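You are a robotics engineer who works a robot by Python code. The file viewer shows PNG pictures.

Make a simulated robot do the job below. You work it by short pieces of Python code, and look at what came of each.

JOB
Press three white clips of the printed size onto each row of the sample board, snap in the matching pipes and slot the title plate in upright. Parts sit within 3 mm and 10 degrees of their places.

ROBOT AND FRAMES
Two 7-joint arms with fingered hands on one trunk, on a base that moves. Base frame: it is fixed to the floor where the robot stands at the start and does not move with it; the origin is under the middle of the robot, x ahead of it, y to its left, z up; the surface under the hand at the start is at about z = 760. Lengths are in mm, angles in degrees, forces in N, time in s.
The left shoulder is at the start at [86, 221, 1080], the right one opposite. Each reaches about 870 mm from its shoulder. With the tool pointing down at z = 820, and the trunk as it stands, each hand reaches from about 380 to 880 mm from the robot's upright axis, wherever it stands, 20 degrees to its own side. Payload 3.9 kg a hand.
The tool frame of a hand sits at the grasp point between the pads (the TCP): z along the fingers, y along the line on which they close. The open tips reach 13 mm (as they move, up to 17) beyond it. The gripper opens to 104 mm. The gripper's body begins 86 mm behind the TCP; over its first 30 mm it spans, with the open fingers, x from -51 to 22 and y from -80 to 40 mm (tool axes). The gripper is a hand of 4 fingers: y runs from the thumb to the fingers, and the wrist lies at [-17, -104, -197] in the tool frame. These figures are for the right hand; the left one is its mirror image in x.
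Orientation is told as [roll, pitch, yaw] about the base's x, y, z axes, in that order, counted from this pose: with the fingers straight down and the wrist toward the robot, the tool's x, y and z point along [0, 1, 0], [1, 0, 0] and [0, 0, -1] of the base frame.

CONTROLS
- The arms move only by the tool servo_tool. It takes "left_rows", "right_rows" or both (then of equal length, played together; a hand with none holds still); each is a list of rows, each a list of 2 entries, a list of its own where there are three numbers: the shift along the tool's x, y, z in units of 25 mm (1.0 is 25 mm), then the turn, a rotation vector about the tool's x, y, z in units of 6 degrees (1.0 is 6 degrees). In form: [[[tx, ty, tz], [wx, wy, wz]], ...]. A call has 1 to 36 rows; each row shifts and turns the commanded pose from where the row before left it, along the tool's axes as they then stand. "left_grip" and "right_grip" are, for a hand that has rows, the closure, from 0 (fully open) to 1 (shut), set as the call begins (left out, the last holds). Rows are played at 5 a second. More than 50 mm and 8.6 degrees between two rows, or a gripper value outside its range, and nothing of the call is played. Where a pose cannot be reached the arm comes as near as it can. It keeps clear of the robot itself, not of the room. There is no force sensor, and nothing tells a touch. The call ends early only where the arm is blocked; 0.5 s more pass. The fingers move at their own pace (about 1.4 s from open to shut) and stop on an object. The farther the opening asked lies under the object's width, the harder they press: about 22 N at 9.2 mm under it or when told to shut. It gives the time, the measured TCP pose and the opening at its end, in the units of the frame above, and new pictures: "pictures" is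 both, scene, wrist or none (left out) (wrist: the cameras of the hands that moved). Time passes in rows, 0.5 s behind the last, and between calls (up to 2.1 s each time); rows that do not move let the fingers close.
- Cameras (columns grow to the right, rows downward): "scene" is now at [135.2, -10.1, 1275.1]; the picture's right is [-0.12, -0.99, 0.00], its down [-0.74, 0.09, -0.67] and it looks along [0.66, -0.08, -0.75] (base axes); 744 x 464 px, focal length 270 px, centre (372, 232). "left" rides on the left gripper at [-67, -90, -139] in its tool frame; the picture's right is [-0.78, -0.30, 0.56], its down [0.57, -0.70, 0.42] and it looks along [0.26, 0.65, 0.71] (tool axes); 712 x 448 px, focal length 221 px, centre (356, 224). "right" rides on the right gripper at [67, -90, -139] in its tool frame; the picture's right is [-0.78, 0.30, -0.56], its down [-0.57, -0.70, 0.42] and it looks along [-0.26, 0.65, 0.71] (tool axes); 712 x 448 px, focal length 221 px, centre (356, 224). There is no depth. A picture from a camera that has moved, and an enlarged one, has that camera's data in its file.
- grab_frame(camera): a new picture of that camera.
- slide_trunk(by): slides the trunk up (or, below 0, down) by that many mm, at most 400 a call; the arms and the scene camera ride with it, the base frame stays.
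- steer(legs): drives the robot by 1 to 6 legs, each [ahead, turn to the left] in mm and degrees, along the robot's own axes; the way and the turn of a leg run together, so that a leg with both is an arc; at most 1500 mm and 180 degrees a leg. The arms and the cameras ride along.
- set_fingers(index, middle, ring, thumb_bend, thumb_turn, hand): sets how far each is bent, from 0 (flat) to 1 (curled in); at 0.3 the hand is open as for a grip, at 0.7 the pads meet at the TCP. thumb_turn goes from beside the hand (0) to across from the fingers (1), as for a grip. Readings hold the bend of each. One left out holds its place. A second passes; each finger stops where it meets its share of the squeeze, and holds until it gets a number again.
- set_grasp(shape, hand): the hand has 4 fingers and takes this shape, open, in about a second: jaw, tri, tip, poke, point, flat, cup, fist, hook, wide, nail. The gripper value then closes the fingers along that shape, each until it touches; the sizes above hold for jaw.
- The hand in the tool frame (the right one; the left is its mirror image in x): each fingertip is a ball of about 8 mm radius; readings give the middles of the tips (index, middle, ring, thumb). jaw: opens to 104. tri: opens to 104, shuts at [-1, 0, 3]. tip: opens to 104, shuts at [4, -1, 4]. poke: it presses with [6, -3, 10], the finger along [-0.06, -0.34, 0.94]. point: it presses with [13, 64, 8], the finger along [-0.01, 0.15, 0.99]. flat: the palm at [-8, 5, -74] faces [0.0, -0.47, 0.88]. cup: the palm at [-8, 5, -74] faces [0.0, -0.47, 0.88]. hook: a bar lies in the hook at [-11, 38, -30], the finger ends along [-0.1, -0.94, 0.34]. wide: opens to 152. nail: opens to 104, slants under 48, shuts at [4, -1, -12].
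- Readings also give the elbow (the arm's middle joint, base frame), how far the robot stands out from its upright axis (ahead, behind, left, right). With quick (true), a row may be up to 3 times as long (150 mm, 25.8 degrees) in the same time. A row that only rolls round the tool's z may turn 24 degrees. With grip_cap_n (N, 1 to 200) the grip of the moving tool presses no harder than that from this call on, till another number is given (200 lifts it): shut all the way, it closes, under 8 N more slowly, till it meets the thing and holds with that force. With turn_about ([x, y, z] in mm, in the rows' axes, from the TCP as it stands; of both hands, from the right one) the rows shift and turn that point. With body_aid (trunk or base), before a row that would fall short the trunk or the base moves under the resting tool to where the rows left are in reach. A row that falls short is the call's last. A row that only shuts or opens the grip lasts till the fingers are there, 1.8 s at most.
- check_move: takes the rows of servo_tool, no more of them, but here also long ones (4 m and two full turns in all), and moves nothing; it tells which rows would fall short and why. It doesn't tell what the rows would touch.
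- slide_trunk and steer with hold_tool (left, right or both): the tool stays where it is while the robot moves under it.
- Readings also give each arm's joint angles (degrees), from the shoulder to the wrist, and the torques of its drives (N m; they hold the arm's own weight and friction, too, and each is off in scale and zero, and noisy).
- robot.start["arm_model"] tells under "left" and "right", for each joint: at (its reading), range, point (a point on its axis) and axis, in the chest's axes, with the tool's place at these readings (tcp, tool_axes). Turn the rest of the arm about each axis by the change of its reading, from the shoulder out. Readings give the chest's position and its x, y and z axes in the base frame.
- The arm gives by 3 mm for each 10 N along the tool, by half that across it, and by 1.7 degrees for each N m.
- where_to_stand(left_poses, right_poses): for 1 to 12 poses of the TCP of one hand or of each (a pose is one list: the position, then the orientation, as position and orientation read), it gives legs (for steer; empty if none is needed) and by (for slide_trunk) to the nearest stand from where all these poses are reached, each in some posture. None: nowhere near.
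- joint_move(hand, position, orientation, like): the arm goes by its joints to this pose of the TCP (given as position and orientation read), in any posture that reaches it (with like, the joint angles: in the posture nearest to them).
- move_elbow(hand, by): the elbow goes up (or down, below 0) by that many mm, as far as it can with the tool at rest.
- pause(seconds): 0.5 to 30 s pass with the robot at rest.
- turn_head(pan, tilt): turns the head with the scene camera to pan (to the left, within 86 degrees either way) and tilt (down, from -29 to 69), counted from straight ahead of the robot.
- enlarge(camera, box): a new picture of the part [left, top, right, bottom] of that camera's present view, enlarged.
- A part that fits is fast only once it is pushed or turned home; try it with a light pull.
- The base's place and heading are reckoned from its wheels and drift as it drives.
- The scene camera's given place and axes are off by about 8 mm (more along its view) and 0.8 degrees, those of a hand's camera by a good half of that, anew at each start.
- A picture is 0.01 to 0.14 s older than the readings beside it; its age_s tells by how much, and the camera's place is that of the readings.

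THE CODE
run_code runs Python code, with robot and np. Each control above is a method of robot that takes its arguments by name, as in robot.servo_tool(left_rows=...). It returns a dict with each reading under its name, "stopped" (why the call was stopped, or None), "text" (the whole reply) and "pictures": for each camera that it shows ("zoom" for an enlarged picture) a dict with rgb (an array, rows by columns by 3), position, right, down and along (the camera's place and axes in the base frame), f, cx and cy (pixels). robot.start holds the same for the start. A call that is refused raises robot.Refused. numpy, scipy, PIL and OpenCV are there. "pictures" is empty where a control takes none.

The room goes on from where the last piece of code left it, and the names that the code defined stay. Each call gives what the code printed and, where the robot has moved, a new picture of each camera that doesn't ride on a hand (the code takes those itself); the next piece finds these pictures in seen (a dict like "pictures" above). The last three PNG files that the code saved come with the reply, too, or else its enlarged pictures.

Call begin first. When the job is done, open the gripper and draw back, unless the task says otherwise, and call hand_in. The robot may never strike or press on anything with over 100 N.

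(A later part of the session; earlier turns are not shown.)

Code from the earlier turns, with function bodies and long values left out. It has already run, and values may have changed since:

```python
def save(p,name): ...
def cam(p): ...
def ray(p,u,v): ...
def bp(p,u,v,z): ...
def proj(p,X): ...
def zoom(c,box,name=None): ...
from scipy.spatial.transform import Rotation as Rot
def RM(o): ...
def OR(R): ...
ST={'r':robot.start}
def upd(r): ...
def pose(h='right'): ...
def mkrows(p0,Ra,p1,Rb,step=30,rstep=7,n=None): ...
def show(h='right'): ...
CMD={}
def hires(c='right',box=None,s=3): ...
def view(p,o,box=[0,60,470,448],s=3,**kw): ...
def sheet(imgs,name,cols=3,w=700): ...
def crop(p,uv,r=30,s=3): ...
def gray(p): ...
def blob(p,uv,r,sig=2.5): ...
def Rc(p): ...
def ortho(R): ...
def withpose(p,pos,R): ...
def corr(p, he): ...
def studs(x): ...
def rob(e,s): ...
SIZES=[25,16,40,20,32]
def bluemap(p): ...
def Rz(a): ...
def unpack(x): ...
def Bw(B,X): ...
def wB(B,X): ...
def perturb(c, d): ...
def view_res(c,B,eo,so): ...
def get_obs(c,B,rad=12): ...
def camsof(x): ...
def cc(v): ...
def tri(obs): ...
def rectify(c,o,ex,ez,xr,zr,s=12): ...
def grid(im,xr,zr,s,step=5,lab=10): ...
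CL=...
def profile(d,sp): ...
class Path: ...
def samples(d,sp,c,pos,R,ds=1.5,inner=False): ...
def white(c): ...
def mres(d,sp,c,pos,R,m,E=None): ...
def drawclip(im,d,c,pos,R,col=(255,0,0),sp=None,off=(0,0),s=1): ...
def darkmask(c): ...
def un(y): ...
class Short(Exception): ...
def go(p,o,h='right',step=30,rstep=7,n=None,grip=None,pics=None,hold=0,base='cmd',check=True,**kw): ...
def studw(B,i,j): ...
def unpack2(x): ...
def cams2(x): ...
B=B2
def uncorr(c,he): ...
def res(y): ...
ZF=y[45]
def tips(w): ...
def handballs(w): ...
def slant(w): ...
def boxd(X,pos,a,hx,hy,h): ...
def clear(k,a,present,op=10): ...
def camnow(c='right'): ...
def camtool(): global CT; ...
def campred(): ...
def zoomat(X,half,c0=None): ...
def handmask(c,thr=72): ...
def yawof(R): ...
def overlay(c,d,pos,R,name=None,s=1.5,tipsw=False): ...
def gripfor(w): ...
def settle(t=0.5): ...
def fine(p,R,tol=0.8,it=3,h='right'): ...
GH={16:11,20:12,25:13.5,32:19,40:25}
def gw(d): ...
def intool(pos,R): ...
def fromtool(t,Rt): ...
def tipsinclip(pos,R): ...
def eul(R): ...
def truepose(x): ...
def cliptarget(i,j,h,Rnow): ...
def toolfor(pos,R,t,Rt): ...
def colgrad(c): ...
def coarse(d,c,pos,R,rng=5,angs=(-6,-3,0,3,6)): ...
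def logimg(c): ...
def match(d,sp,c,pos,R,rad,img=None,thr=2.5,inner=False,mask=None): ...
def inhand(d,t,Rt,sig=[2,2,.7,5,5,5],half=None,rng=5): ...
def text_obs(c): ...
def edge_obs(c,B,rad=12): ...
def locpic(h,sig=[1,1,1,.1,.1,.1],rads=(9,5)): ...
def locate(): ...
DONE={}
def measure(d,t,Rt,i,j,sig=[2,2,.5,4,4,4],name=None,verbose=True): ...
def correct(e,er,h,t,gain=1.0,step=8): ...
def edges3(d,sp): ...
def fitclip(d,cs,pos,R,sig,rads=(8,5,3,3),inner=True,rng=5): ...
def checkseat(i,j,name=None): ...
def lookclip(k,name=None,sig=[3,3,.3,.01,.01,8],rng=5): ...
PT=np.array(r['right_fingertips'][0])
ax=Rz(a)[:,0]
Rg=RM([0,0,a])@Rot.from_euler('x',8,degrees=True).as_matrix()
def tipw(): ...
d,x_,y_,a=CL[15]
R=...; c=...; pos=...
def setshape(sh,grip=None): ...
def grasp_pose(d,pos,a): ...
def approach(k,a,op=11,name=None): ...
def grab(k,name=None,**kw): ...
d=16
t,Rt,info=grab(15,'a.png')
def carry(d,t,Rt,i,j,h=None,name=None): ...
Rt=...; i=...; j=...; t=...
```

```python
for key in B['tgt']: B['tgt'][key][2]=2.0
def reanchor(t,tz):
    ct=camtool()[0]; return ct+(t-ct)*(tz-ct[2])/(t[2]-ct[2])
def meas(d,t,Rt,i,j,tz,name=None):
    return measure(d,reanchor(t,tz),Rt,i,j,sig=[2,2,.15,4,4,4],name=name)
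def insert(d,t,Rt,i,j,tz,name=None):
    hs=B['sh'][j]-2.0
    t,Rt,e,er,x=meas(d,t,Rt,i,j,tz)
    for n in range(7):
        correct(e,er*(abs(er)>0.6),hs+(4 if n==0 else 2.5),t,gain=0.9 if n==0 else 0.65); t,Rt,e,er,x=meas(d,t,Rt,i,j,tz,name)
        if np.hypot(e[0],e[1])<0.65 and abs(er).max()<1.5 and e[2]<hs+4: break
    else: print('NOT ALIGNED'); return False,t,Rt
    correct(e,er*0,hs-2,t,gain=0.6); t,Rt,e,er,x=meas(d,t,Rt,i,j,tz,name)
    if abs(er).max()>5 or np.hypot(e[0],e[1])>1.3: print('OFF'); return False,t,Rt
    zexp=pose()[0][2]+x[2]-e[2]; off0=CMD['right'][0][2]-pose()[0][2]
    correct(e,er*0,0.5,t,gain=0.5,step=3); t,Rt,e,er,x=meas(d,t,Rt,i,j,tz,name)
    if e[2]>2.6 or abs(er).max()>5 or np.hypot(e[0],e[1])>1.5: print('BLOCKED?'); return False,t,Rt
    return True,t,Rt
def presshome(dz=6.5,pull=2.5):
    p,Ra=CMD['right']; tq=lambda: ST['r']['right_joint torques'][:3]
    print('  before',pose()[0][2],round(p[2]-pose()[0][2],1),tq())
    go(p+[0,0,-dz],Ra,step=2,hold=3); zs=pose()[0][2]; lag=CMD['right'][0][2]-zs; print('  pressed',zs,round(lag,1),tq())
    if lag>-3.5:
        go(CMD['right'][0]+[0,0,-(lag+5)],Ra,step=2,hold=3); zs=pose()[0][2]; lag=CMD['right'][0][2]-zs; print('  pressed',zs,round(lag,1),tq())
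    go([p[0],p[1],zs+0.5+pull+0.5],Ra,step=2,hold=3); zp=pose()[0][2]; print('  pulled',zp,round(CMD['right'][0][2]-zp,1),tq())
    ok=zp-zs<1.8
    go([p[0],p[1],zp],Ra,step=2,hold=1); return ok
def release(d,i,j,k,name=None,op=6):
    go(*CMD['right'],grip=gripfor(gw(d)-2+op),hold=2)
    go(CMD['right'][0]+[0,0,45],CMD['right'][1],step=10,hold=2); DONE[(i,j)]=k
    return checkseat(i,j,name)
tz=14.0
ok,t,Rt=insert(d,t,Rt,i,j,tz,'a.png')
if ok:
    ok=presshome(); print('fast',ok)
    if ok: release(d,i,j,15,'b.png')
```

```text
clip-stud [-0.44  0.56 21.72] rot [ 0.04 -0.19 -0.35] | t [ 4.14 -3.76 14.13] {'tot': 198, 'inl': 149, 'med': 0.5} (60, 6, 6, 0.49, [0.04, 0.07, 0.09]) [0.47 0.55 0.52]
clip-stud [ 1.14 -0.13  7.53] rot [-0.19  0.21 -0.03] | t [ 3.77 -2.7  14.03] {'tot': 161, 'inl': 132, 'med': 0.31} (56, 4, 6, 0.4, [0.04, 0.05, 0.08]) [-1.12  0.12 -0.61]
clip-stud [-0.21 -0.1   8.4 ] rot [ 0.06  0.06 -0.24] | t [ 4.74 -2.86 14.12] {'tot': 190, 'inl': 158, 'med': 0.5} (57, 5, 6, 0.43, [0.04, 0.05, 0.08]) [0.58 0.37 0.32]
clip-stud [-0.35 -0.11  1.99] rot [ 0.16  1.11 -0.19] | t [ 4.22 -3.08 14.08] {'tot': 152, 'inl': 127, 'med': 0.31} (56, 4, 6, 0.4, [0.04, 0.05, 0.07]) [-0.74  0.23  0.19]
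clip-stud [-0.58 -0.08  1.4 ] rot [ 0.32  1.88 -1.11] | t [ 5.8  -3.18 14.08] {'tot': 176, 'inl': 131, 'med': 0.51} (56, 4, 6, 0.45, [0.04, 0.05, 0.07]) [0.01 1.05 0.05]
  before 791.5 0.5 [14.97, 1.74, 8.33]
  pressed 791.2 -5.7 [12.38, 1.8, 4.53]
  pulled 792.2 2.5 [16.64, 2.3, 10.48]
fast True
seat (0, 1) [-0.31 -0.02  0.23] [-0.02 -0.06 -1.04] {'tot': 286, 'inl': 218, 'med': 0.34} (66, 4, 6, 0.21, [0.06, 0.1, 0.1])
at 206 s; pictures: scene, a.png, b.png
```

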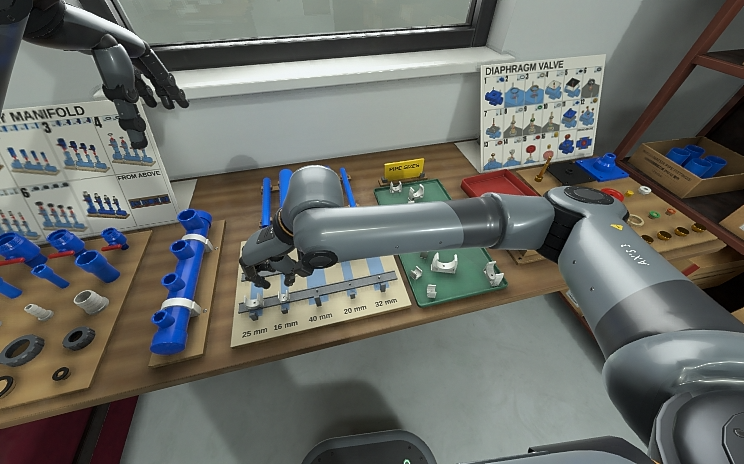

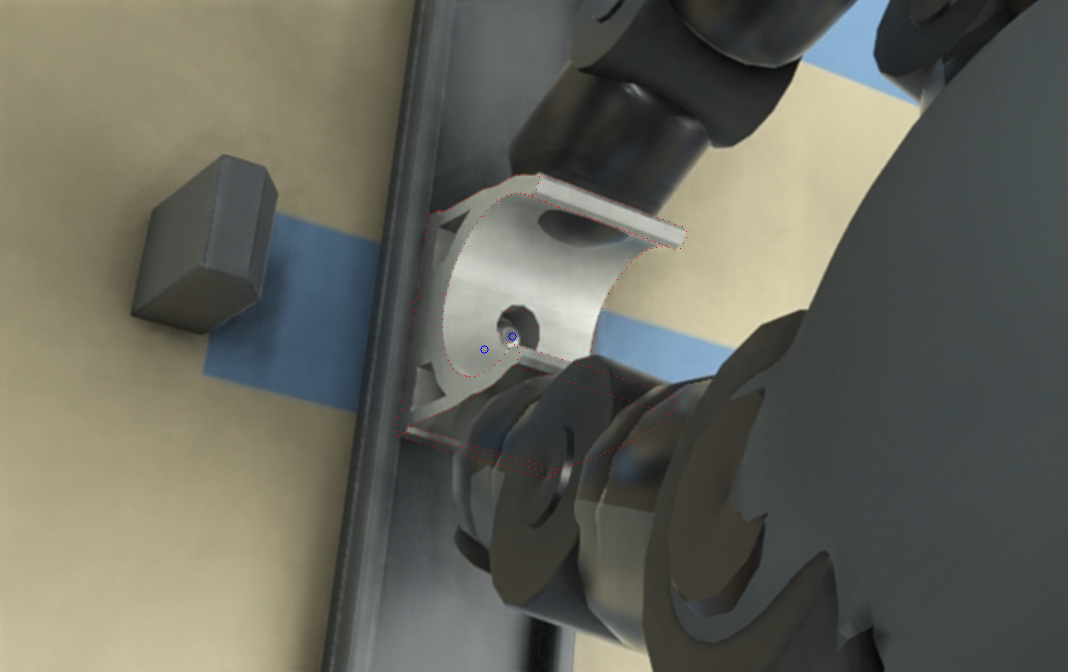

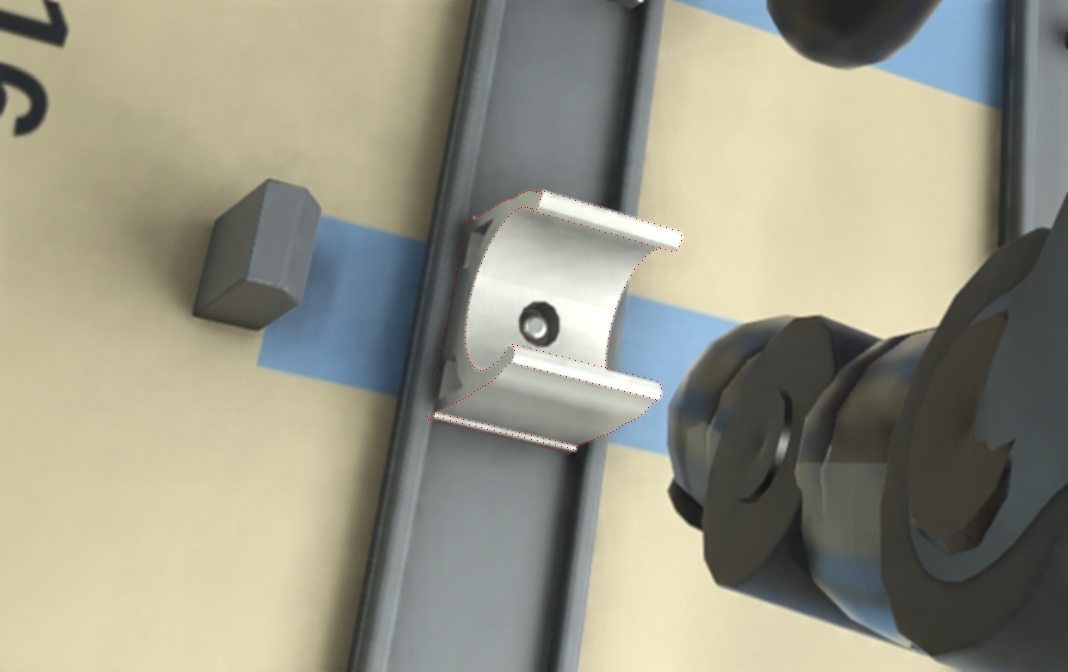

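```python
def table():
    for k in CL:
        a=CL[k][3]; opts=[q for q in (a-180,a,a+180) if -60<q<175]
        print(k,np.round(CL[k],1),[(round(q),)+tuple(map(str,clear(k,q,list(CL),8))) for q in opts])
table()
for k,sh in [(8,-8),(8,-14),(5,-8),(12,-10),(12,-16)]:
    o=list(CL[k]); v=Rz(o[3])[:2,0]*sh; CL[k]=[o[0],o[1]+v[0],o[2]+v[1],o[3]]; print(k,sh,clear(k,o[3],list(CL),8)); CL[k]=o
```

```text
1 [  16.   404.4 -172.7  -11.2] [(-11, '-5.6', 'rim'), (169, '-6.1', 'rim')]
2 [  16.   451.  -150.5  -55.2] [(-55, '-7.0', 'rim'), (125, '-8.0', 'rim')]
3 [  40.   460.4 -214.7   76.4] [(76, '15.0', '2')]
4 [  32.   426.8 -313.     5.6] [(6, '1.2', 'rim')]
5 [  20.   507.1 -183.   -24. ] [(-24, '-0.1', '7'), (156, '1.9', '7')]
7 [  40.   559.6 -169.5   52. ] [(52, '5.8', '9')]
8 [  20.   592.8 -258.    14.8] [(15, '-2.1', '11')]
9 [  40.   622.4 -177.     6. ] [(6, '-0.0', '7')]
10 [  25.   631.5 -136.6   50.1] [(50, '-4.6', '9')]
11 [  32.   635.8 -278.9  -80.9] [(99, '1.9', 'rim')]
12 [  20.   653.4 -211.    89.6] [(90, '-2.0', '9')]
13 [  32.   708.9 -206.5  -68.6] [(111, '20.4', '14')]
14 [  25.   745.1 -154.5  -85. ] [(95, '1.5', 'rim')]
8 -8 (np.float64(-1.2), 11)
8 -14 (np.float64(1.3), 11)
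5 -8 (np.float64(1.0), 3)
12 -10 (np.float64(-2.5), 9)
12 -16 (np.float64(-2.3), 11)
at 206 s; pictures: none, as the robot has not moved
```

```python
def drag(k,a,dist,name=None):
    d=CL[k][0]; CL[k][3]=a; p,Ra=CMD['right']
    if p[2]<875: go([p[0],p[1],880],Ra)
    Rg=RM([0,0,a])@Rot.from_euler('x',8,degrees=True).as_matrix(); cp=np.array([CL[k][1],CL[k][2],ZF])
    pt=cp-Rg@PT; go([pt[0],pt[1],880],Rg,step=35,rstep=8)
    if ST['r']['right_shape']!='point': setshape('point'); settle(1)
    top=1.2*d+11
    go(pt+[0,0,top+15],Rg,step=20,hold=2); im,info=lookclip(k,name); assert info['inl']>0.55*info['tot']
    cp=np.array([CL[k][1],CL[k][2],ZF]); ax=Rz(CL[k][3])[:,0]
    go(CMD['right'][0]+(cp+[0,0,top]-tipw()),Rg,step=8,hold=2)
    for n in range(2):
        e=cp+[0,0,top]-tipw()
        if abs(e).max()<1: break
        go(CMD['right'][0]+e*.7,Rg,n=1,hold=2)
    hh=0.338*d+8.3; e=cp+[0,0,hh]-tipw(); e[:2]*=.5
    go(CMD['right'][0]+e,Rg,step=4,hold=2); e=cp+[0,0,hh]-tipw(); print('  in',e@Rz(a))
    if abs(e[2])>1: go(CMD['right'][0]+[0,0,e[2]*.8],Rg,n=1,hold=1)
    pos,R=cp,Rz(CL[k][3]); ns=int(np.ceil(abs(dist)/8)); play=(d/2-7)
    for n in range(ns):
        t,Rt=intool(pos+ax*play*(n==0)*np.sign(dist),R); ez=ZF+hh-tipw()[2]
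        go(CMD['right'][0]-ax*dist/ns+[0,0,0.5*ez],Rg,step=3,hold=1)
        t,Rt,c,pos,R,info=inhand(d,t,Rt,[3,3,1,5,10,5]); print('  ',pos,eul(R),info,tipsinclip(pos,R)[0])
        if abs(eul(R)[1])>15: print('LEAN'); overlay(c,d,pos,R,name); return False
    a2=yawof(R); CL[k]=[d,pos[0],pos[1],a+(a2-a+90)%180-90]
    go(CMD['right'][0]+ax*np.sign(dist)*max(0.6,play*.7)+[0,0,0.9*d],Rg,step=3); go(CMD['right'][0]+[0,0,25],Rg,step=10,hold=1)
    lookclip(k,name); go([CMD['right'][0][0],CMD['right'][0][1],875],Rg); return True
if drag(8,CL[8][3],30,'a.png'):
    setshape('tip',gripfor(33)); approach(8,CL[8][3],name='b.png'); show()
```

```text
clip 8 [ 591.69 -258.95  766.74] 15.1 {'tot': 271, 'inl': 189, 'med': 0.37}
  in [-0.41  0.38 -0.61]
   [ 586.16 -260.98  766.05] [-1.49 -0.12 12.96] {'tot': 212, 'inl': 121, 'med': 0.79} [-1.6  -0.48 15.96]
   [ 580.33 -262.69  765.64] [-0.96 -1.79 10.18] {'tot': 211, 'inl': 138, 'med': 0.52} [-2.    0.88 15.58]
   [ 571.45 -264.1   765.92] [-0.94  0.04  8.12] {'tot': 184, 'inl': 129, 'med': 0.54} [-0.7  -0.28 16.01]
   [ 563.48 -266.33  766.54] [-0.65 -0.68  5.19] {'tot': 210, 'inl': 131, 'med': 0.51} [ 0.61 -1.   15.86]
clip 8 [ 565.07 -263.79  766.77] 5.1 {'tot': 267, 'inl': 228, 'med': 0.42}
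clear (np.float64(11.4), 11)
clip 8 [ 564.44 -264.79  766.73] 5.1 {'tot': 314, 'inl': 256, 'med': 0.54}
clip 8 [ 563.88 -265.14  766.82] 5.1 {'tot': 310, 'inl': 246, 'med': 0.52}
clip 8 [ 565.22 -265.56  766.45] 5.0 {'tot': 315, 'inl': 257, 'med': 0.48}
clip 8 [ 564.46 -265.24  766.33] 5.1 {'tot': 254, 'inl': 211, 'med': 0.46}
  err [ 0.83  0.17 -1.98]
clip 8 [ 564.88 -265.86  766.79] 5.2 {'tot': 253, 'inl': 211, 'med': 0.37}
  err [ 1.78 -1.94 -1.58]
clip 8 [ 564.64 -264.39  766.52] 5.1 {'tot': 245, 'inl': 202, 'med': 0.44}
  err [0.21 1.28 2.12]
t 237.4 right [566.0, -269.8, 783.4] [-0.1, -0.1, -7.2] w 30.9 q [39.4, 80.3, -59.6, 122.2, 37.0, -58.7, 74.8] elb [193.3, -490.0, 1047.3]
at 237 s; pictures: scene, a.png, b.png
```

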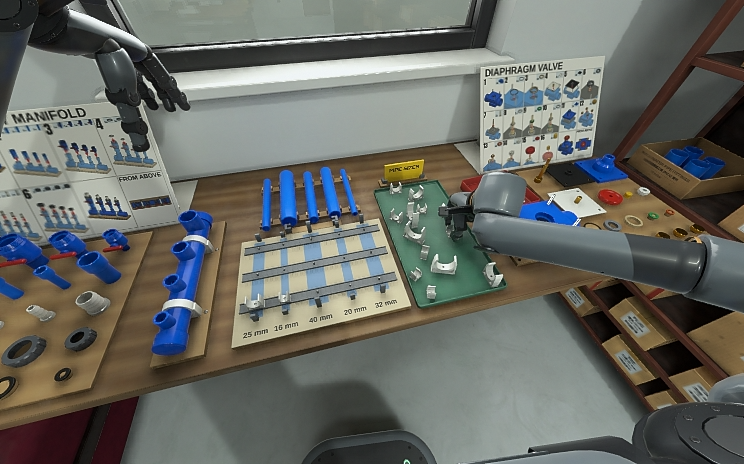

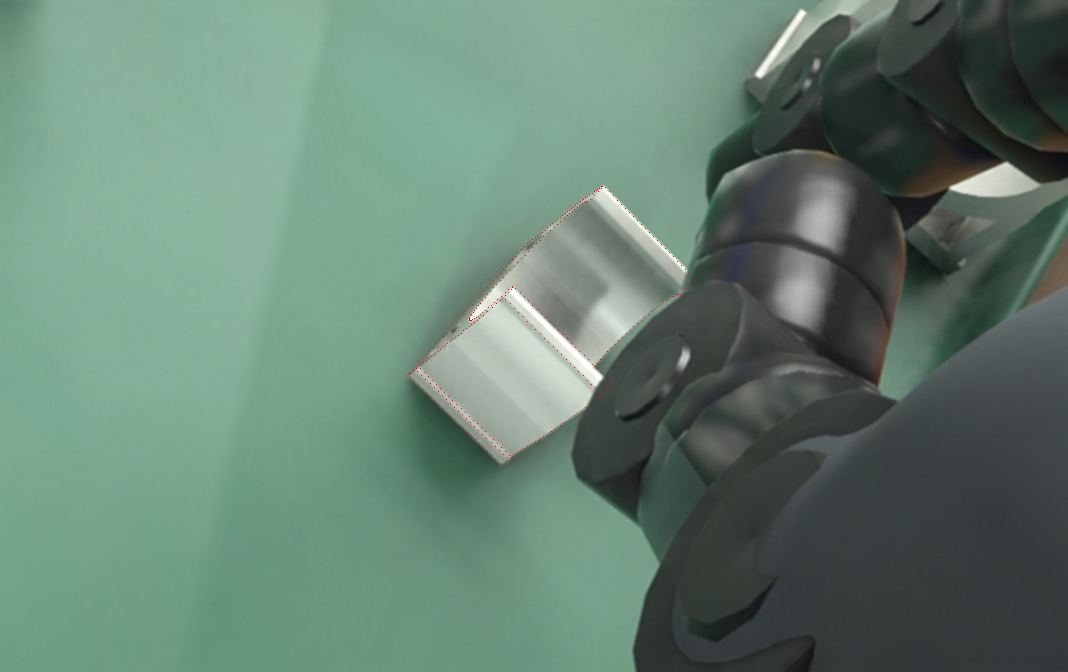

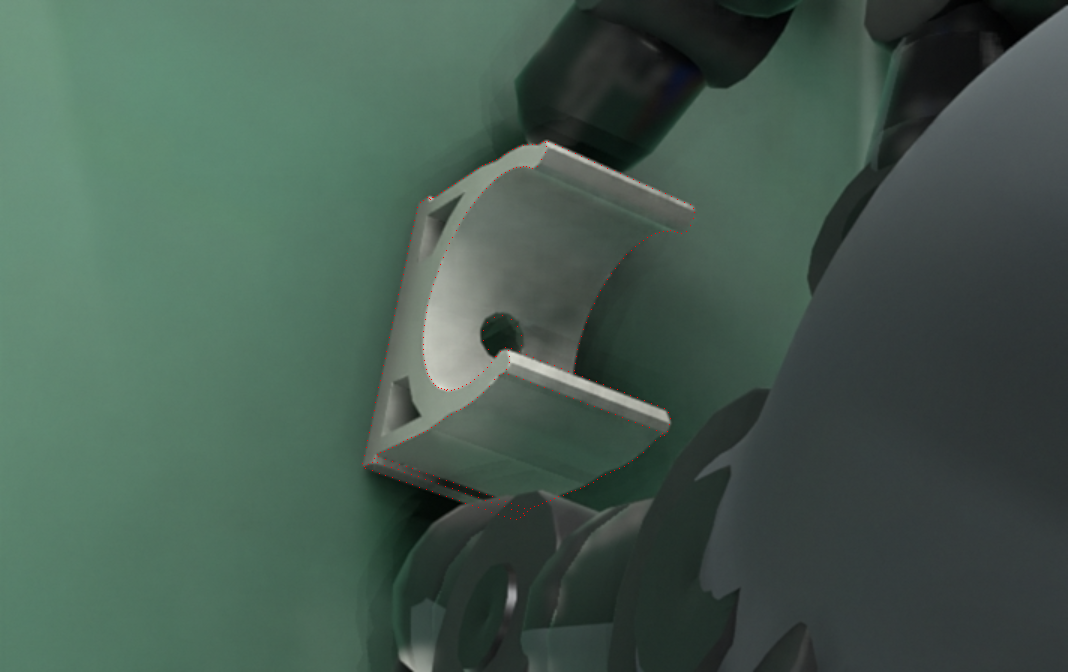

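```python
def center(k,name=None):
    d=CL[k][0]
    for n in range(7):
        im,info=lookclip(k,name); pg,Rg=grasp_pose(d,[CL[k][1],CL[k][2],ZF],CL[k][3]); e=pg-pose()[0]; ec=e@Rz(CL[k][3]); print('  err',ec)
        if abs(ec[0])<1.8 and abs(ec[1])<1.2 and -1.5<ec[2]<1.3: return True
        go(CMD['right'][0]+e*0.55,Rg,n=1,hold=3)
    return False
def approach(k,a,op=11,name=None):
    d=CL[k][0]; CL[k][3]=a
    pg,Rg=grasp_pose(d,[CL[k][1],CL[k][2],ZF],a); print('clear',clear(k,a,list(CL),op-3))
    p,Ra=CMD['right']
    if p[2]<865: go([p[0],p[1],875],Ra)
    go([pg[0],pg[1],875],Rg,grip=gripfor(gw(d)+op-3),step=35,rstep=8)
    up=max(26,1.2*d-GH[d]+16)
    go(pg+[0,0,up],Rg,step=20,hold=2); im,info=lookclip(k,name)
    assert info['inl']>0.6*info['tot']
    for n in range(2):
        pg,Rg=grasp_pose(d,[CL[k][1],CL[k][2],ZF],CL[k][3]); e=pg+[0,0,up]-pose()[0]
        if abs(e).max()<1.5: break
        go(CMD['right'][0]+e*0.7,Rg,n=1,hold=2); lookclip(k,name)
    pg,Rg=grasp_pose(d,[CL[k][1],CL[k][2],ZF],CL[k][3]); e=pg-pose()[0]; e[:2]*=0.5
    go(CMD['right'][0]+e+[0,0,0.5],Rg,step=6,hold=3)
    return center(k,name)
def mount(k,i,j):
    global t,Rt,tz,d
    d=CL[k][0]; assert d==SIZES[j] and (i,j) not in DONE
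    tz=intool(np.array([CL[k][1],CL[k][2],ZF]),Rz(0))[0][2]-0.3
    t,Rt,info=grab(k,'a.png')
    if info['inl']<0.5*info['tot']: print('GRAB?'); return False
    tz=0.65*tz+0.35*(t[2]-0.5); print('tz',tz)
    del CL[k]
    t,Rt,e,er,x=carry(d,t,Rt,i,j,name='a.png')
    return finish(k,i,j)
def finish(k,i,j):
    global t,Rt
    ok,t,Rt=insert(d,t,Rt,i,j,tz,'a.png')
    if not ok: return False
    ok=presshome(); print('fast',ok)
    if not ok: return False
    im,e=release(d,i,j,k,'b.png'); return abs(e[2])<1.0
if center(8): print(mount(8,0,3))
```

```text
clip 8 [ 565.2  -264.37  766.85] 5.3 {'tot': 242, 'inl': 213, 'med': 0.39}
  err [-0.21  1.24 -1.08]
clip 8 [ 565.26 -264.39  766.81] 5.3 {'tot': 245, 'inl': 212, 'med': 0.38}
  err [-0.06  1.21 -0.98]
clip 8 [ 563.92 -265.33  766.41] 5.2 {'tot': 248, 'inl': 201, 'med': 0.44}
  err [-1.65 -1.4   0.12]
clip 8 [ 565.29 -263.29  766.69] 5.2 {'tot': 248, 'inl': 208, 'med': 0.41}
  err [1.38 2.48 1.42]
clip 8 [ 564.41 -264.17  766.68] 5.3 {'tot': 244, 'inl': 196, 'med': 0.37}
  err [-0.31  0.15 -0.18]
w 16.8 [8.1, 15.1, 3.6] [-1.8, -18.3, 2.4]
closed [ 2.85 -1.4  15.5 ] [-0.55  0.39 11.63] {'tot': 273, 'inl': 187, 'med': 0.45}
lifted [ 2.57 -0.69 15.51] [0.08 0.15 5.8 ] {'tot': 223, 'inl': 165, 'med': 0.33} w 17.2 [[17.1, 1.3, 11.0], [-17.5, 2.4, 12.6]]
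tz 15.278814979615518
t 251.4 right [441.6, -2.5, 814.2] [0.0, -0.3, 84.4] w 16.7 q [58.5, 60.9, -64.4, 128.5, 82.4, -51.8, -8.1] elb [287.3, -423.5, 1029.6]
clip-stud [-0.31 -0.89 22.55] rot [0.56 0.12 0.22] | t [ 3.7  -2.94 16.29] {'tot': 188, 'inl': 151, 'med': 0.4} (99, 7, 6, 0.38, [0.04, 0.04, 0.08]) [-0.17  0.54  0.66]
clip-stud [-0.74 -1.31 23.48] rot [ 0.58  0.15 -0.01] | t [ 4.03 -3.44 15.37] {'tot': 185, 'inl': 137, 'med': 0.58} (99, 7, 6, 0.38, [0.04, 0.04, 0.08]) [-0.17  0.54  0.67]
clip-stud [ 0.52 -0.65  9.02] rot [-0.23  0.11  2.86] | t [ 3.21 -1.61 15.34] {'tot': 153, 'inl': 127, 'med': 0.44} (93, 5, 6, 0.34, [0.04, 0.03, 0.07]) [0.85 0.94 0.45]
clip-stud [-0.43 -0.42  7.81] rot [-0.13  0.03  1.28] | t [ 0.86 -2.43 15.35] {'tot': 187, 'inl': 159, 'med': 0.38} (91, 6, 6, 0.49, [0.04, 0.03, 0.07]) [-0.49  0.84  0.27]
clip-stud [-0.59 -0.51  4.59] rot [-0.01  0.63  0.96] | t [ 4.07 -1.15 15.38] {'tot': 201, 'inl': 163, 'med': 0.47} (86, 6, 6, 0.54, [0.04, 0.03, 0.07]) [ 0.47 -0.12  0.61]
clip-stud [ 0.15  0.55 -0.11] rot [ 0.72 -0.64 -1.13] | t [ 4.36 -2.76 15.26] {'tot': 200, 'inl': 147, 'med': 0.4} (84, 5, 6, 0.42, [0.04, 0.03, 0.07]) [1.28 0.84 0.14]
  before 791.1 -0.4 [14.48, 3.54, 7.88]
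  pressed 791.5 -7.3 [10.89, 3.3, 4.3]
  pulled 793.0 2.0 [17.92, 4.26, 12.66]
fast True
seat (0, 3) [-0.18 -0.04 -0.03] [-0.24 -0.23 -1.25] {'tot': 307, 'inl': 230, 'med': 0.36} (108, 7, 7, 0.37, [0.06, 0.05, 0.08])
True
at 262 s; pictures: scene, a.png, b.png
```

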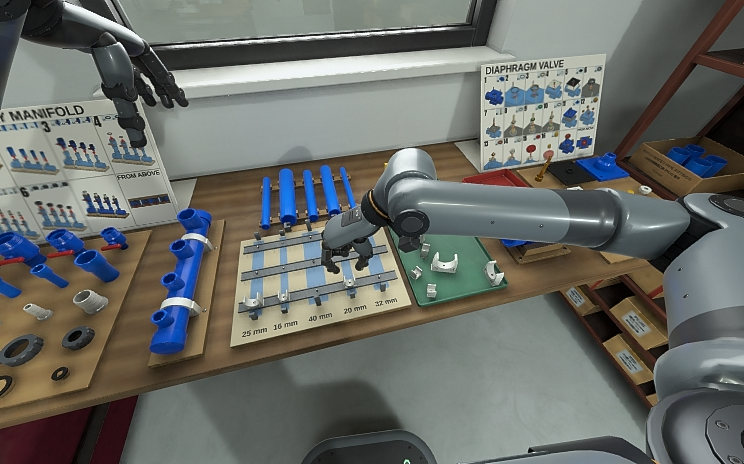

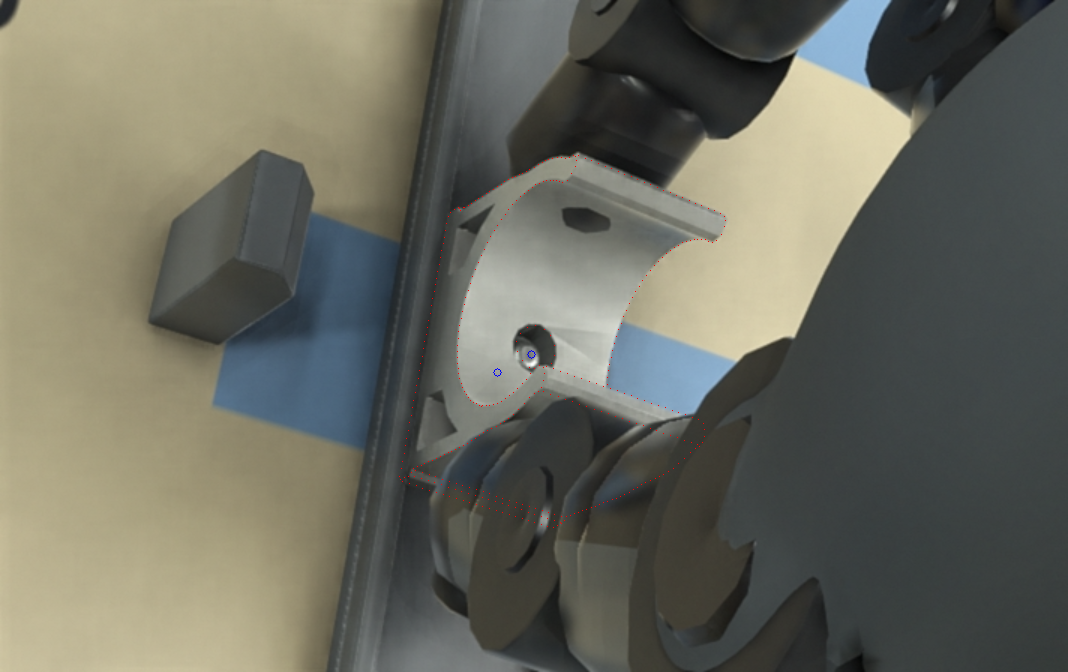

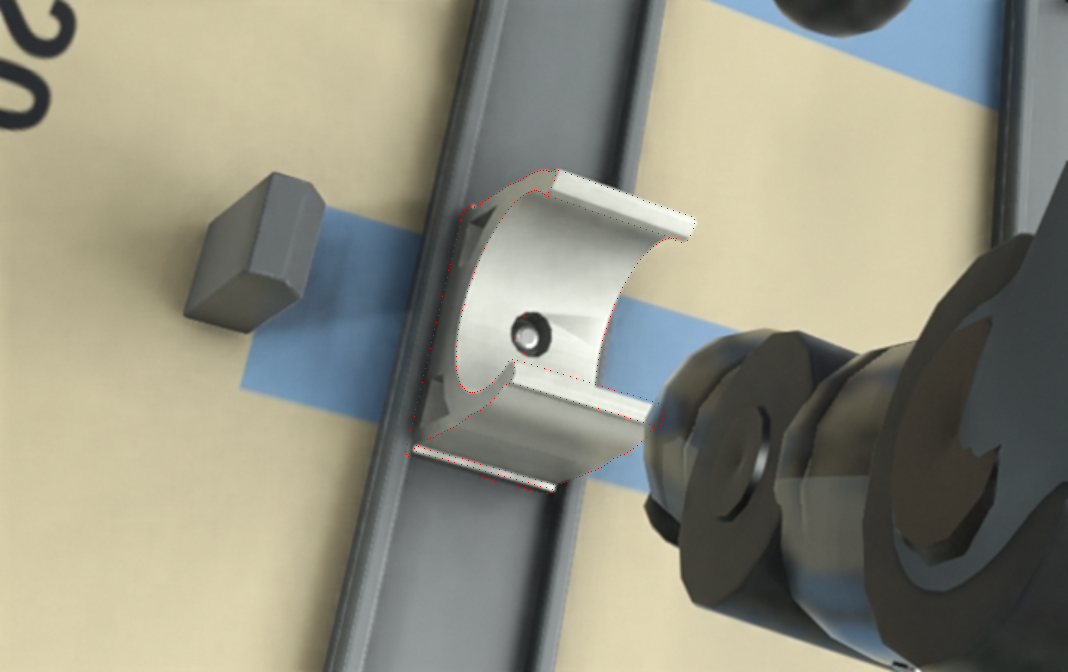

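```python
if approach(3,CL[3][3],name='c.png'): show(); print(mount(3,0,2))
```

```text
clear (np.float64(15.0), 2)
clip 3 [ 461.36 -214.89  767.17] 76.5 {'tot': 464, 'inl': 371, 'med': 0.44}
clip 3 [ 460.54 -214.96  766.93] 76.5 {'tot': 448, 'inl': 391, 'med': 0.41}
clip 3 [ 459.9  -214.79  766.52] 76.4 {'tot': 383, 'inl': 311, 'med': 0.39}
  err [ 0.61  0.91 -0.68]
t 268.4 right [465.3, -216.4, 796.0] [-0.1, 0.1, 67.8] w 56.5 q [39.8, 92.3, -52.7, 128.7, 102.8, -41.0, -29.6] elb [158.9, -498.3, 1101.3]
w 41.8 [8.2, 28.7, 4.2] [-3.6, -29.8, 2.3]
closed [ 3.72 -0.4  29.42] [-0.54 -0.14 79.98] {'tot': 371, 'inl': 325, 'med': 0.38}
lifted [ 6.25 -2.17 28.78] [-0.1  -0.09 77.36] {'tot': 386, 'inl': 316, 'med': 0.38} w 41.3 [[30.9, -3.2, 24.5], [-28.6, -1.4, 25.7]]
tz 28.698669098215973
t 277.9 right [433.3, 66.1, 826.0] [-0.3, 0.5, 87.9] w 40.8 q [63.6, 47.9, -67.2, 123.2, 77.8, -55.2, -2.8] elb [328.4, -369.6, 1023.0]
clip-stud [ 0.09  1.11 20.96] rot [-0.57 -0.35  0.37] | t [ 4.59  0.03 29.37] {'tot': 358, 'inl': 306, 'med': 0.42} (80, 6, 7, 0.58, [0.05, 0.06, 0.08]) [-0.44  0.45  0.37]
clip-stud [-0.11  0.97 21.48] rot [-0.44 -0.39  0.29] | t [ 4.76 -0.15 28.86] {'tot': 362, 'inl': 290, 'med': 0.43} (80, 6, 7, 0.58, [0.05, 0.06, 0.08]) [-0.44  0.46  0.36]
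clip-stud [-0.08 -0.48 11.52] rot [-0.4  -0.18  0.13] | t [ 6.31 -1.15 28.88] {'tot': 308, 'inl': 237, 'med': 0.58} (82, 4, 7, 0.42, [0.04, 0.05, 0.07]) [-0.11 -0.31  0.99]
clip-stud [ 0.27 -0.44  9.89] rot [-0.64 -0.16  0.21] | t [ 3.82 -2.14 28.83] {'tot': 317, 'inl': 264, 'med': 0.53} (81, 5, 7, 0.51, [0.04, 0.05, 0.07]) [-0.17  0.79  0.86]
clip-stud [-0.37 -0.13  4.35] rot [-0.8   0.4   0.19] | t [ 4.65 -0.75 28.78] {'tot': 321, 'inl': 270, 'med': 0.51} (79, 5, 6, 0.42, [0.04, 0.04, 0.07]) [-0.82 -0.23 -0.11]
clip-stud [-0.93 -0.64  2.25] rot [-0.85  0.91 -0.14] | t [ 5.35 -1.67 28.87] {'tot': 313, 'inl': 228, 'med': 0.63} (80, 5, 6, 0.38, [0.04, 0.04, 0.07]) [-0.43 -0.18  0.55]
  before 806.6 -0.1 [15.05, 1.87, 8.52]
  pressed 805.1 -5.1 [12.38, 1.91, 4.51]
  pulled 805.6 3.0 [17.01, 2.41, 10.69]
fast True
seat (0, 2) [-0.24 -0.08  0.15] [-0.16 -0.1   0.15] {'tot': 438, 'inl': 332, 'med': 0.68} (87, 5, 8, 0.23, [0.07, 0.09, 0.09])
True
at 288 s; pictures: scene, c.png, a.png, b.png
```

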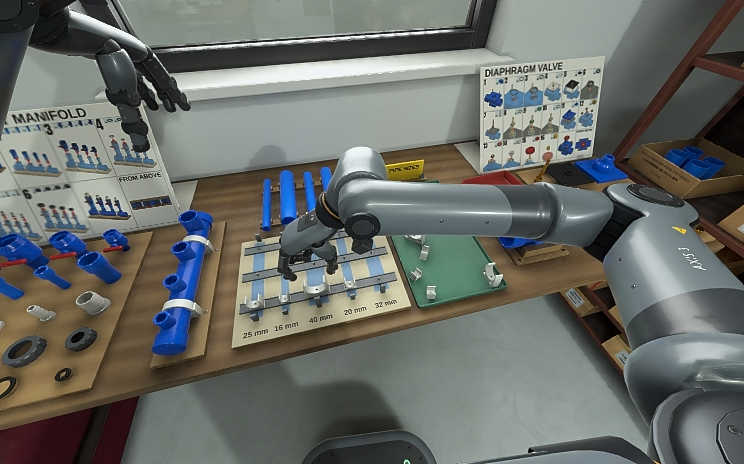

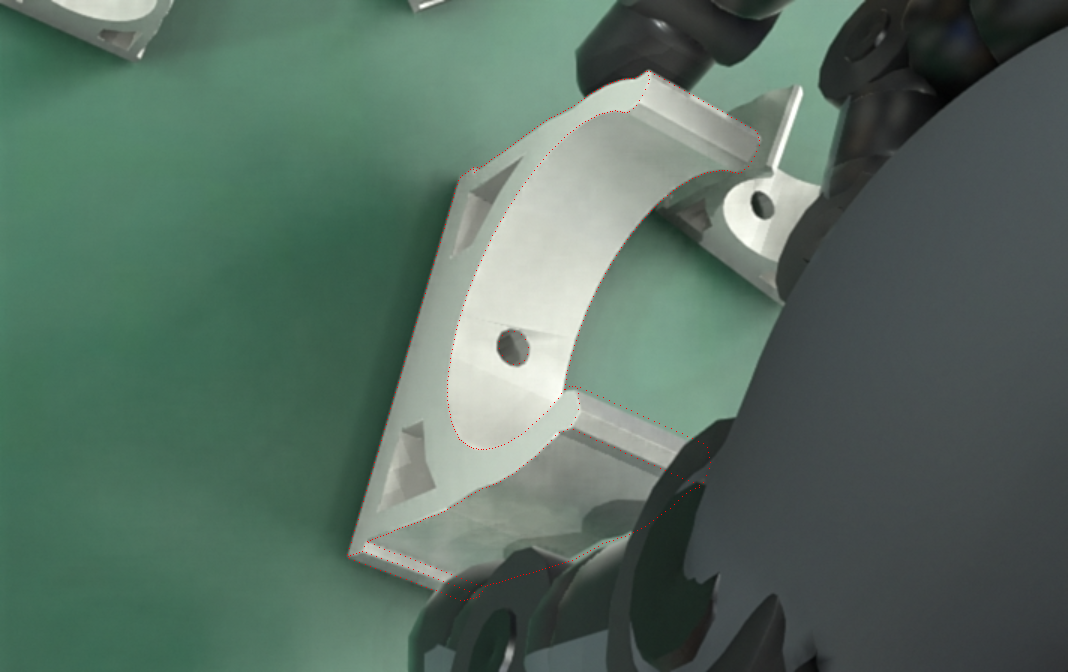

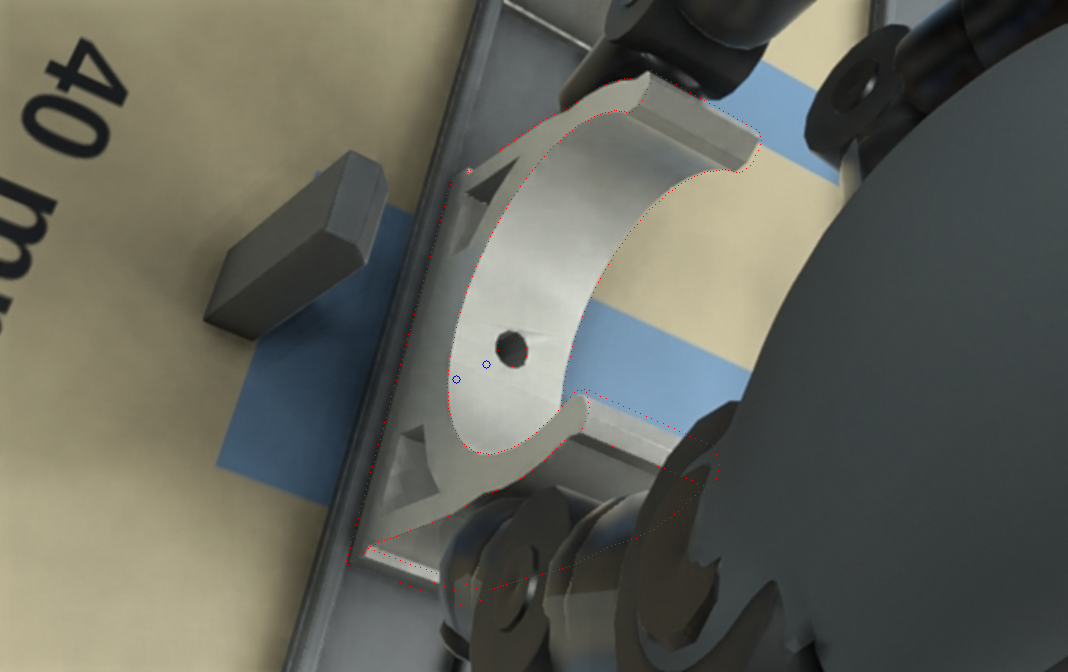

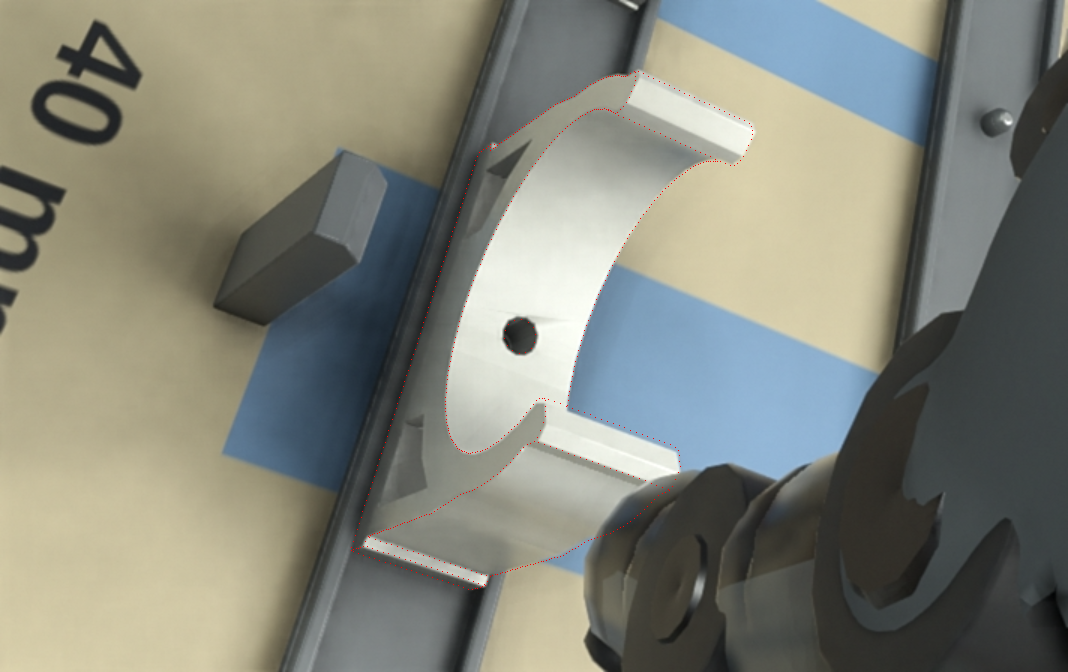

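```python
GH[32]=20
if approach(11,CL[11][3]+180,op=10,name='c.png'): show(); print(mount(11,0,4))
```

```text
clear (np.float64(2.7), 'rim')
clip 11 [ 636.34 -279.18  767.13] 99.2 {'tot': 425, 'inl': 350, 'med': 0.41}
clip 11 [ 635.75 -279.78  766.7 ] 99.3 {'tot': 413, 'inl': 343, 'med': 0.36}
clip 11 [ 635.67 -280.32  766.82] 99.1 {'tot': 401, 'inl': 330, 'med': 0.4}
clip 11 [ 636.43 -280.43  766.48] 99.2 {'tot': 344, 'inl': 254, 'med': 0.46}
  err [-0.4  -2.73 -0.58]
clip 11 [ 635.01 -278.8   766.22] 99.1 {'tot': 312, 'inl': 254, 'med': 0.45}
  err [ 2.13 -1.   -0.28]
clip 11 [ 635.86 -279.73  766.24] 99.1 {'tot': 314, 'inl': 247, 'med': 0.43}
  err [-0.81  1.05  0.52]
t 298.1 right [641.2, -277.8, 789.8] [-0.1, 0.2, 89.6] w 47.0 q [58.0, 53.7, -47.6, 63.0, 109.6, -81.3, -75.7] elb [305.7, -399.9, 1019.2]
w 32.3 [9.7, 23.3, 3.8] [-2.0, -24.7, 2.2]
closed [ 3.71 -0.85 23.46] [ -0.67   0.62 103.79] {'tot': 306, 'inl': 241, 'med': 0.48}
lifted [ 3.38  0.76 23.86] [ -0.23   0.42 101.78] {'tot': 343, 'inl': 247, 'med': 0.34} w 32.3 [[23.3, 1.4, 20.2], [-26.1, 0.4, 20.6]]
tz 22.950819704627687
t 307.5 right [447.8, -69.4, 820.2] [0.4, -0.3, 85.6] w 32.4 q [49.1, 68.8, -52.9, 129.0, 92.6, -55.9, -21.6] elb [248.3, -458.8, 1030.9]
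clip-stud [-1.74 -1.29 21.48] rot [ 0.37  0.58 -1.25] | t [ 3.43 -0.45 22.9 ] {'tot': 311, 'inl': 242, 'med': 0.47} (63, 4, 5, 0.61, [0.06, 0.09, 0.15]) [0.34 0.7  0.18]
clip-stud [-1.76 -1.28 21.52] rot [ 0.42  0.58 -1.22] | t [ 3.44 -0.44 22.87] {'tot': 338, 'inl': 240, 'med': 0.49} (63, 4, 5, 0.61, [0.06, 0.09, 0.15]) [0.34 0.7  0.19]
clip-stud [-1.47 -1.45 15.44] rot [ 1.39  0.46 -0.97] | t [ 7.3  -1.37 23.11] {'tot': 258, 'inl': 139, 'med': 0.79} (59, 3, 4, 0.58, [0.06, 0.09, 0.15]) [0.5  0.17 1.49]
clip-stud [0.31 0.11 7.84] rot [-0.85  0.75 -0.14] | t [ 4.53 -1.15 22.98] {'tot': 273, 'inl': 225, 'med': 0.44} (57, 2, 4, 0.48, [0.06, 0.08, 0.14]) [-0.41  0.21  0.23]
clip-stud [-0.25 -0.15  5.17] rot [-0.95  2.32  0.42] | t [ 3.75 -1.47 22.99] {'tot': 275, 'inl': 228, 'med': 0.47} (55, 2, 4, 0.44, [0.05, 0.08, 0.14]) [-0.59  0.46 -0.43]
clip-stud [-1.12 -0.67  3.39] rot [ 0.13  2.8  -0.23] | t [ 7.23 -1.9  23.08] {'tot': 268, 'inl': 157, 'med': 0.86} (51, 3, 4, 0.63, [0.05, 0.09, 0.14]) [0.85 1.14 1.29]
BLOCKED?
False
at 311 s; pictures: scene, c.png, a.png
```

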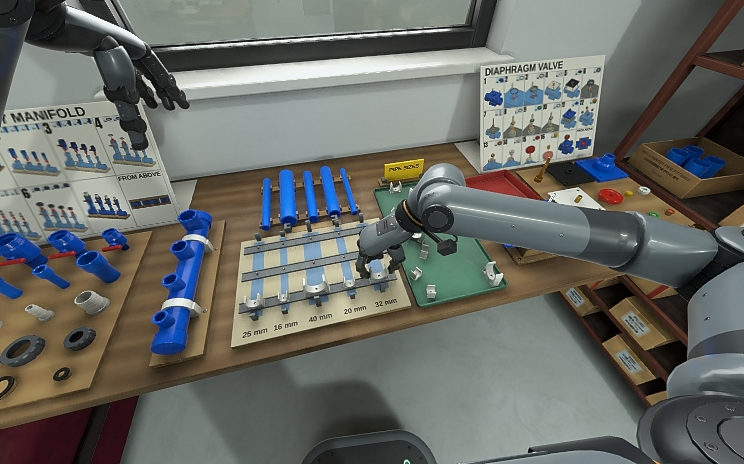

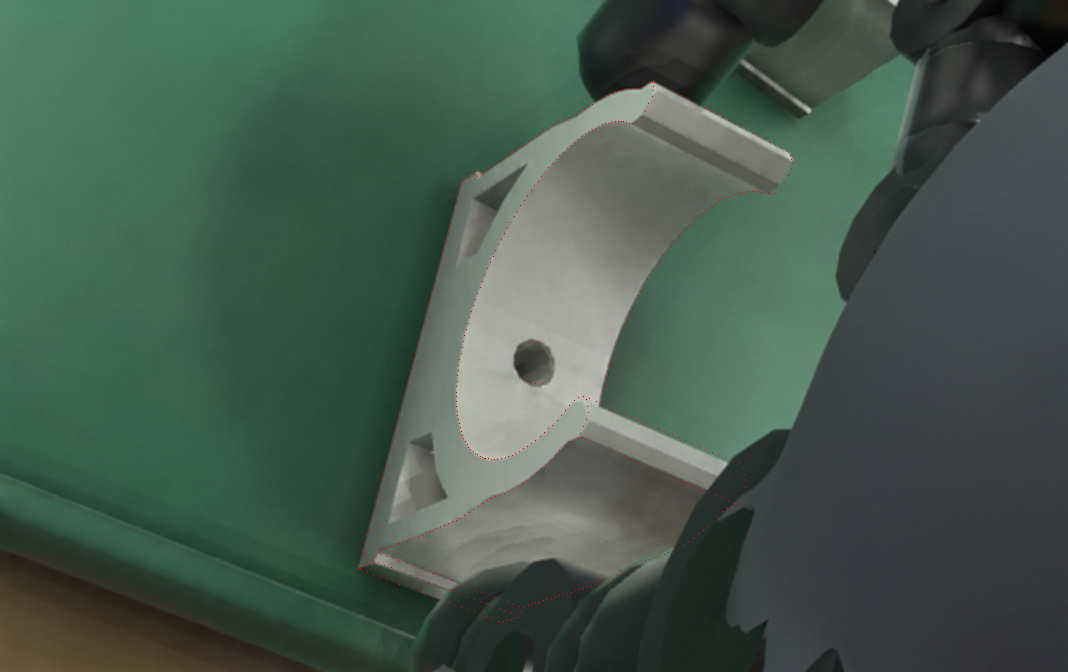

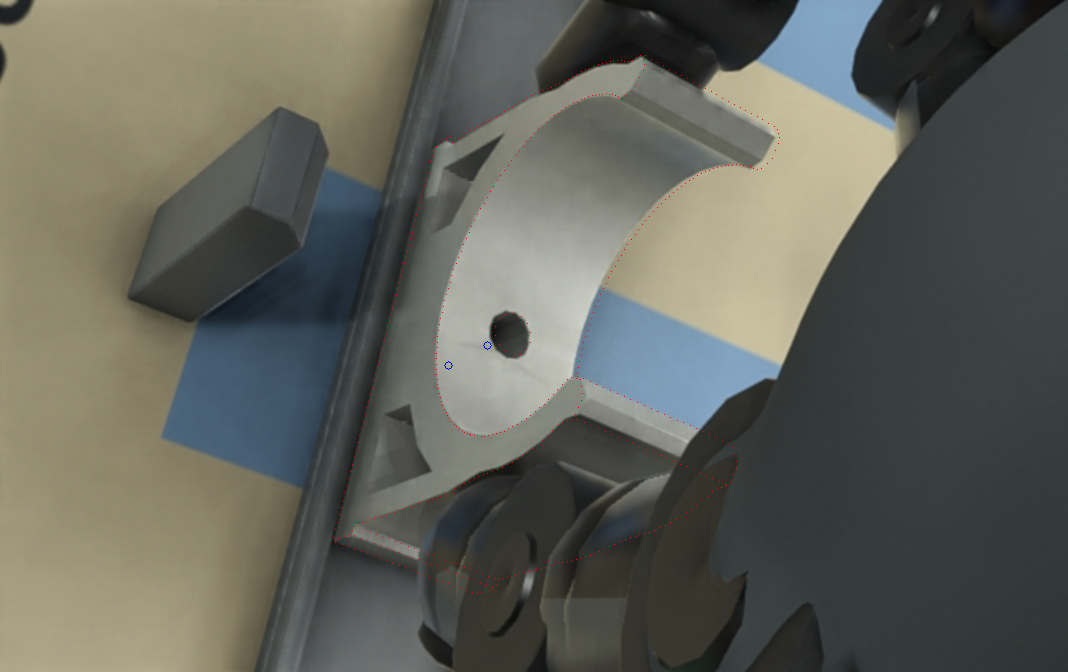

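```python
i,j=0,4
t,Rt,e,er,x=measure(d,t,Rt,i,j,sig=[2,2,1.5,4,4,4],name='a.png'); print(CMD['right'][0]-pose()[0],ST['r']['right_joint torques'],ST['r']['right_fingertips'])
```

```text
clip-stud [-0.28  0.07  0.88] rot [-0.78  3.39  0.36] | t [ 6.54 -0.99 25.57] {'tot': 274, 'inl': 204, 'med': 0.46} (52, 3, 4, 0.67, [0.05, 0.09, 0.14]) [0.85 1.15 1.28]
[ 0.96  3.48 -1.86] [14.54, 3.66, 8.29, 2.61, -0.75, 0.98, -0.03] [[9.7, 23.3, 3.8], [-10.6, -2.0, -56.8], [-30.1, -4.2, -63.8], [-0.5, -25.6, 2.8]]
at 311 s; pictures: a.png
```

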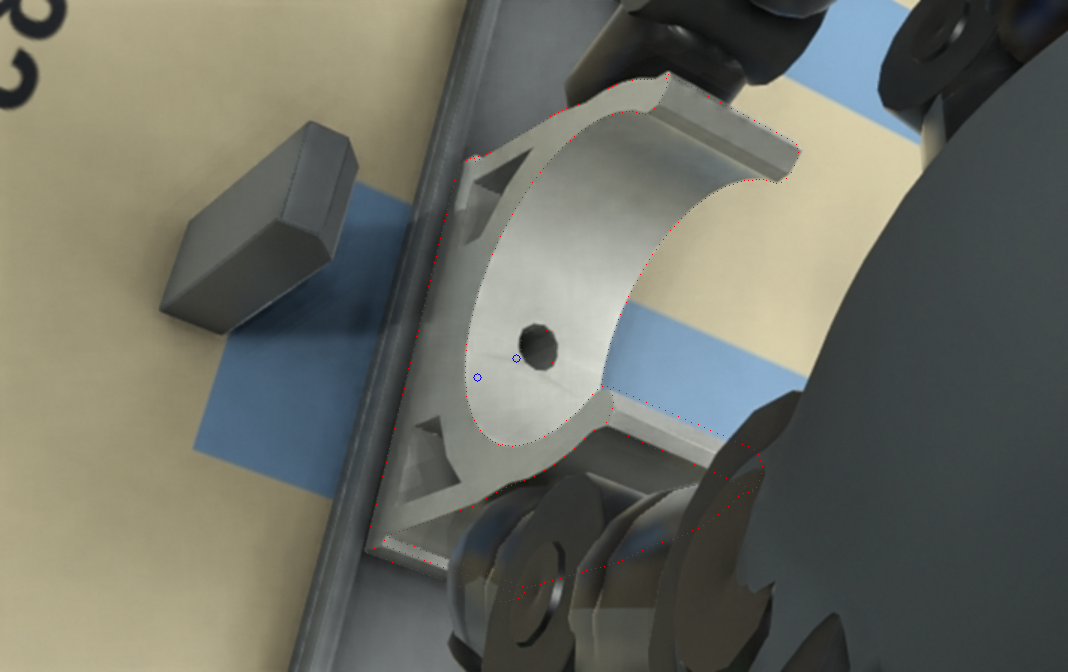

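```python
r=robot.enlarge(camera='right',box=[200,200,400,330]); print(list(r.keys())); print(r.get('right_position'),pose()[0])
settle(0.5); print(pose()[0]); CT=None; print(camtool()[0])
def sync(c):
    t_,Rr=camtool(); Ra=Rc(c)@Rr.T; ST['r']=dict(ST['r']); ST['r']['right_position']=list(c['position']-Ra@t_); ST['r']['right_orientation']=list(OR(Ra))
_zoomat=zoomat
def zoomat(X,half,c0=None):
    c=_zoomat(X,half,c0); sync(c); return c
def inhand(d,t,Rt,sig=[2,2,.7,5,5,5],half=None,rng=5):
    pos,R=fromtool(t,Rt); c=zoomat(pos+R@[0,0,0.5*d],half or max(30,d*1.0)); pos,R=fromtool(t,Rt)
    pos,R,info=fitclip(d,c,pos,R,sig,rng=rng)
    return intool(pos,R)+(c,pos,R,info)
t,Rt,e,er,x=measure(d,t,Rt,i,j,sig=[2,2,1.5,4,4,4],name='a.png'); print(CMD['right'][0]-pose()[0])
```

```text
['stopped', 'text', '3.45 times; it has an f, cx and cy of its own', 'pictures']
None [451.7 -67.4 801.2]
[451.5 -67.5 801.3]
[  66.62  -84.84 -135.85]
clip-stud [-0.2   0.08  0.75] rot [-0.88  3.    0.37] | t [ 6.31 -0.84 25.77] {'tot': 273, 'inl': 211, 'med': 0.44} (53, 2, 4, 0.57, [0.05, 0.09, 0.14]) [0.83 1.14 1.26]
[ 1.16  3.58 -1.96]
at 311 s; pictures: scene, a.png
```

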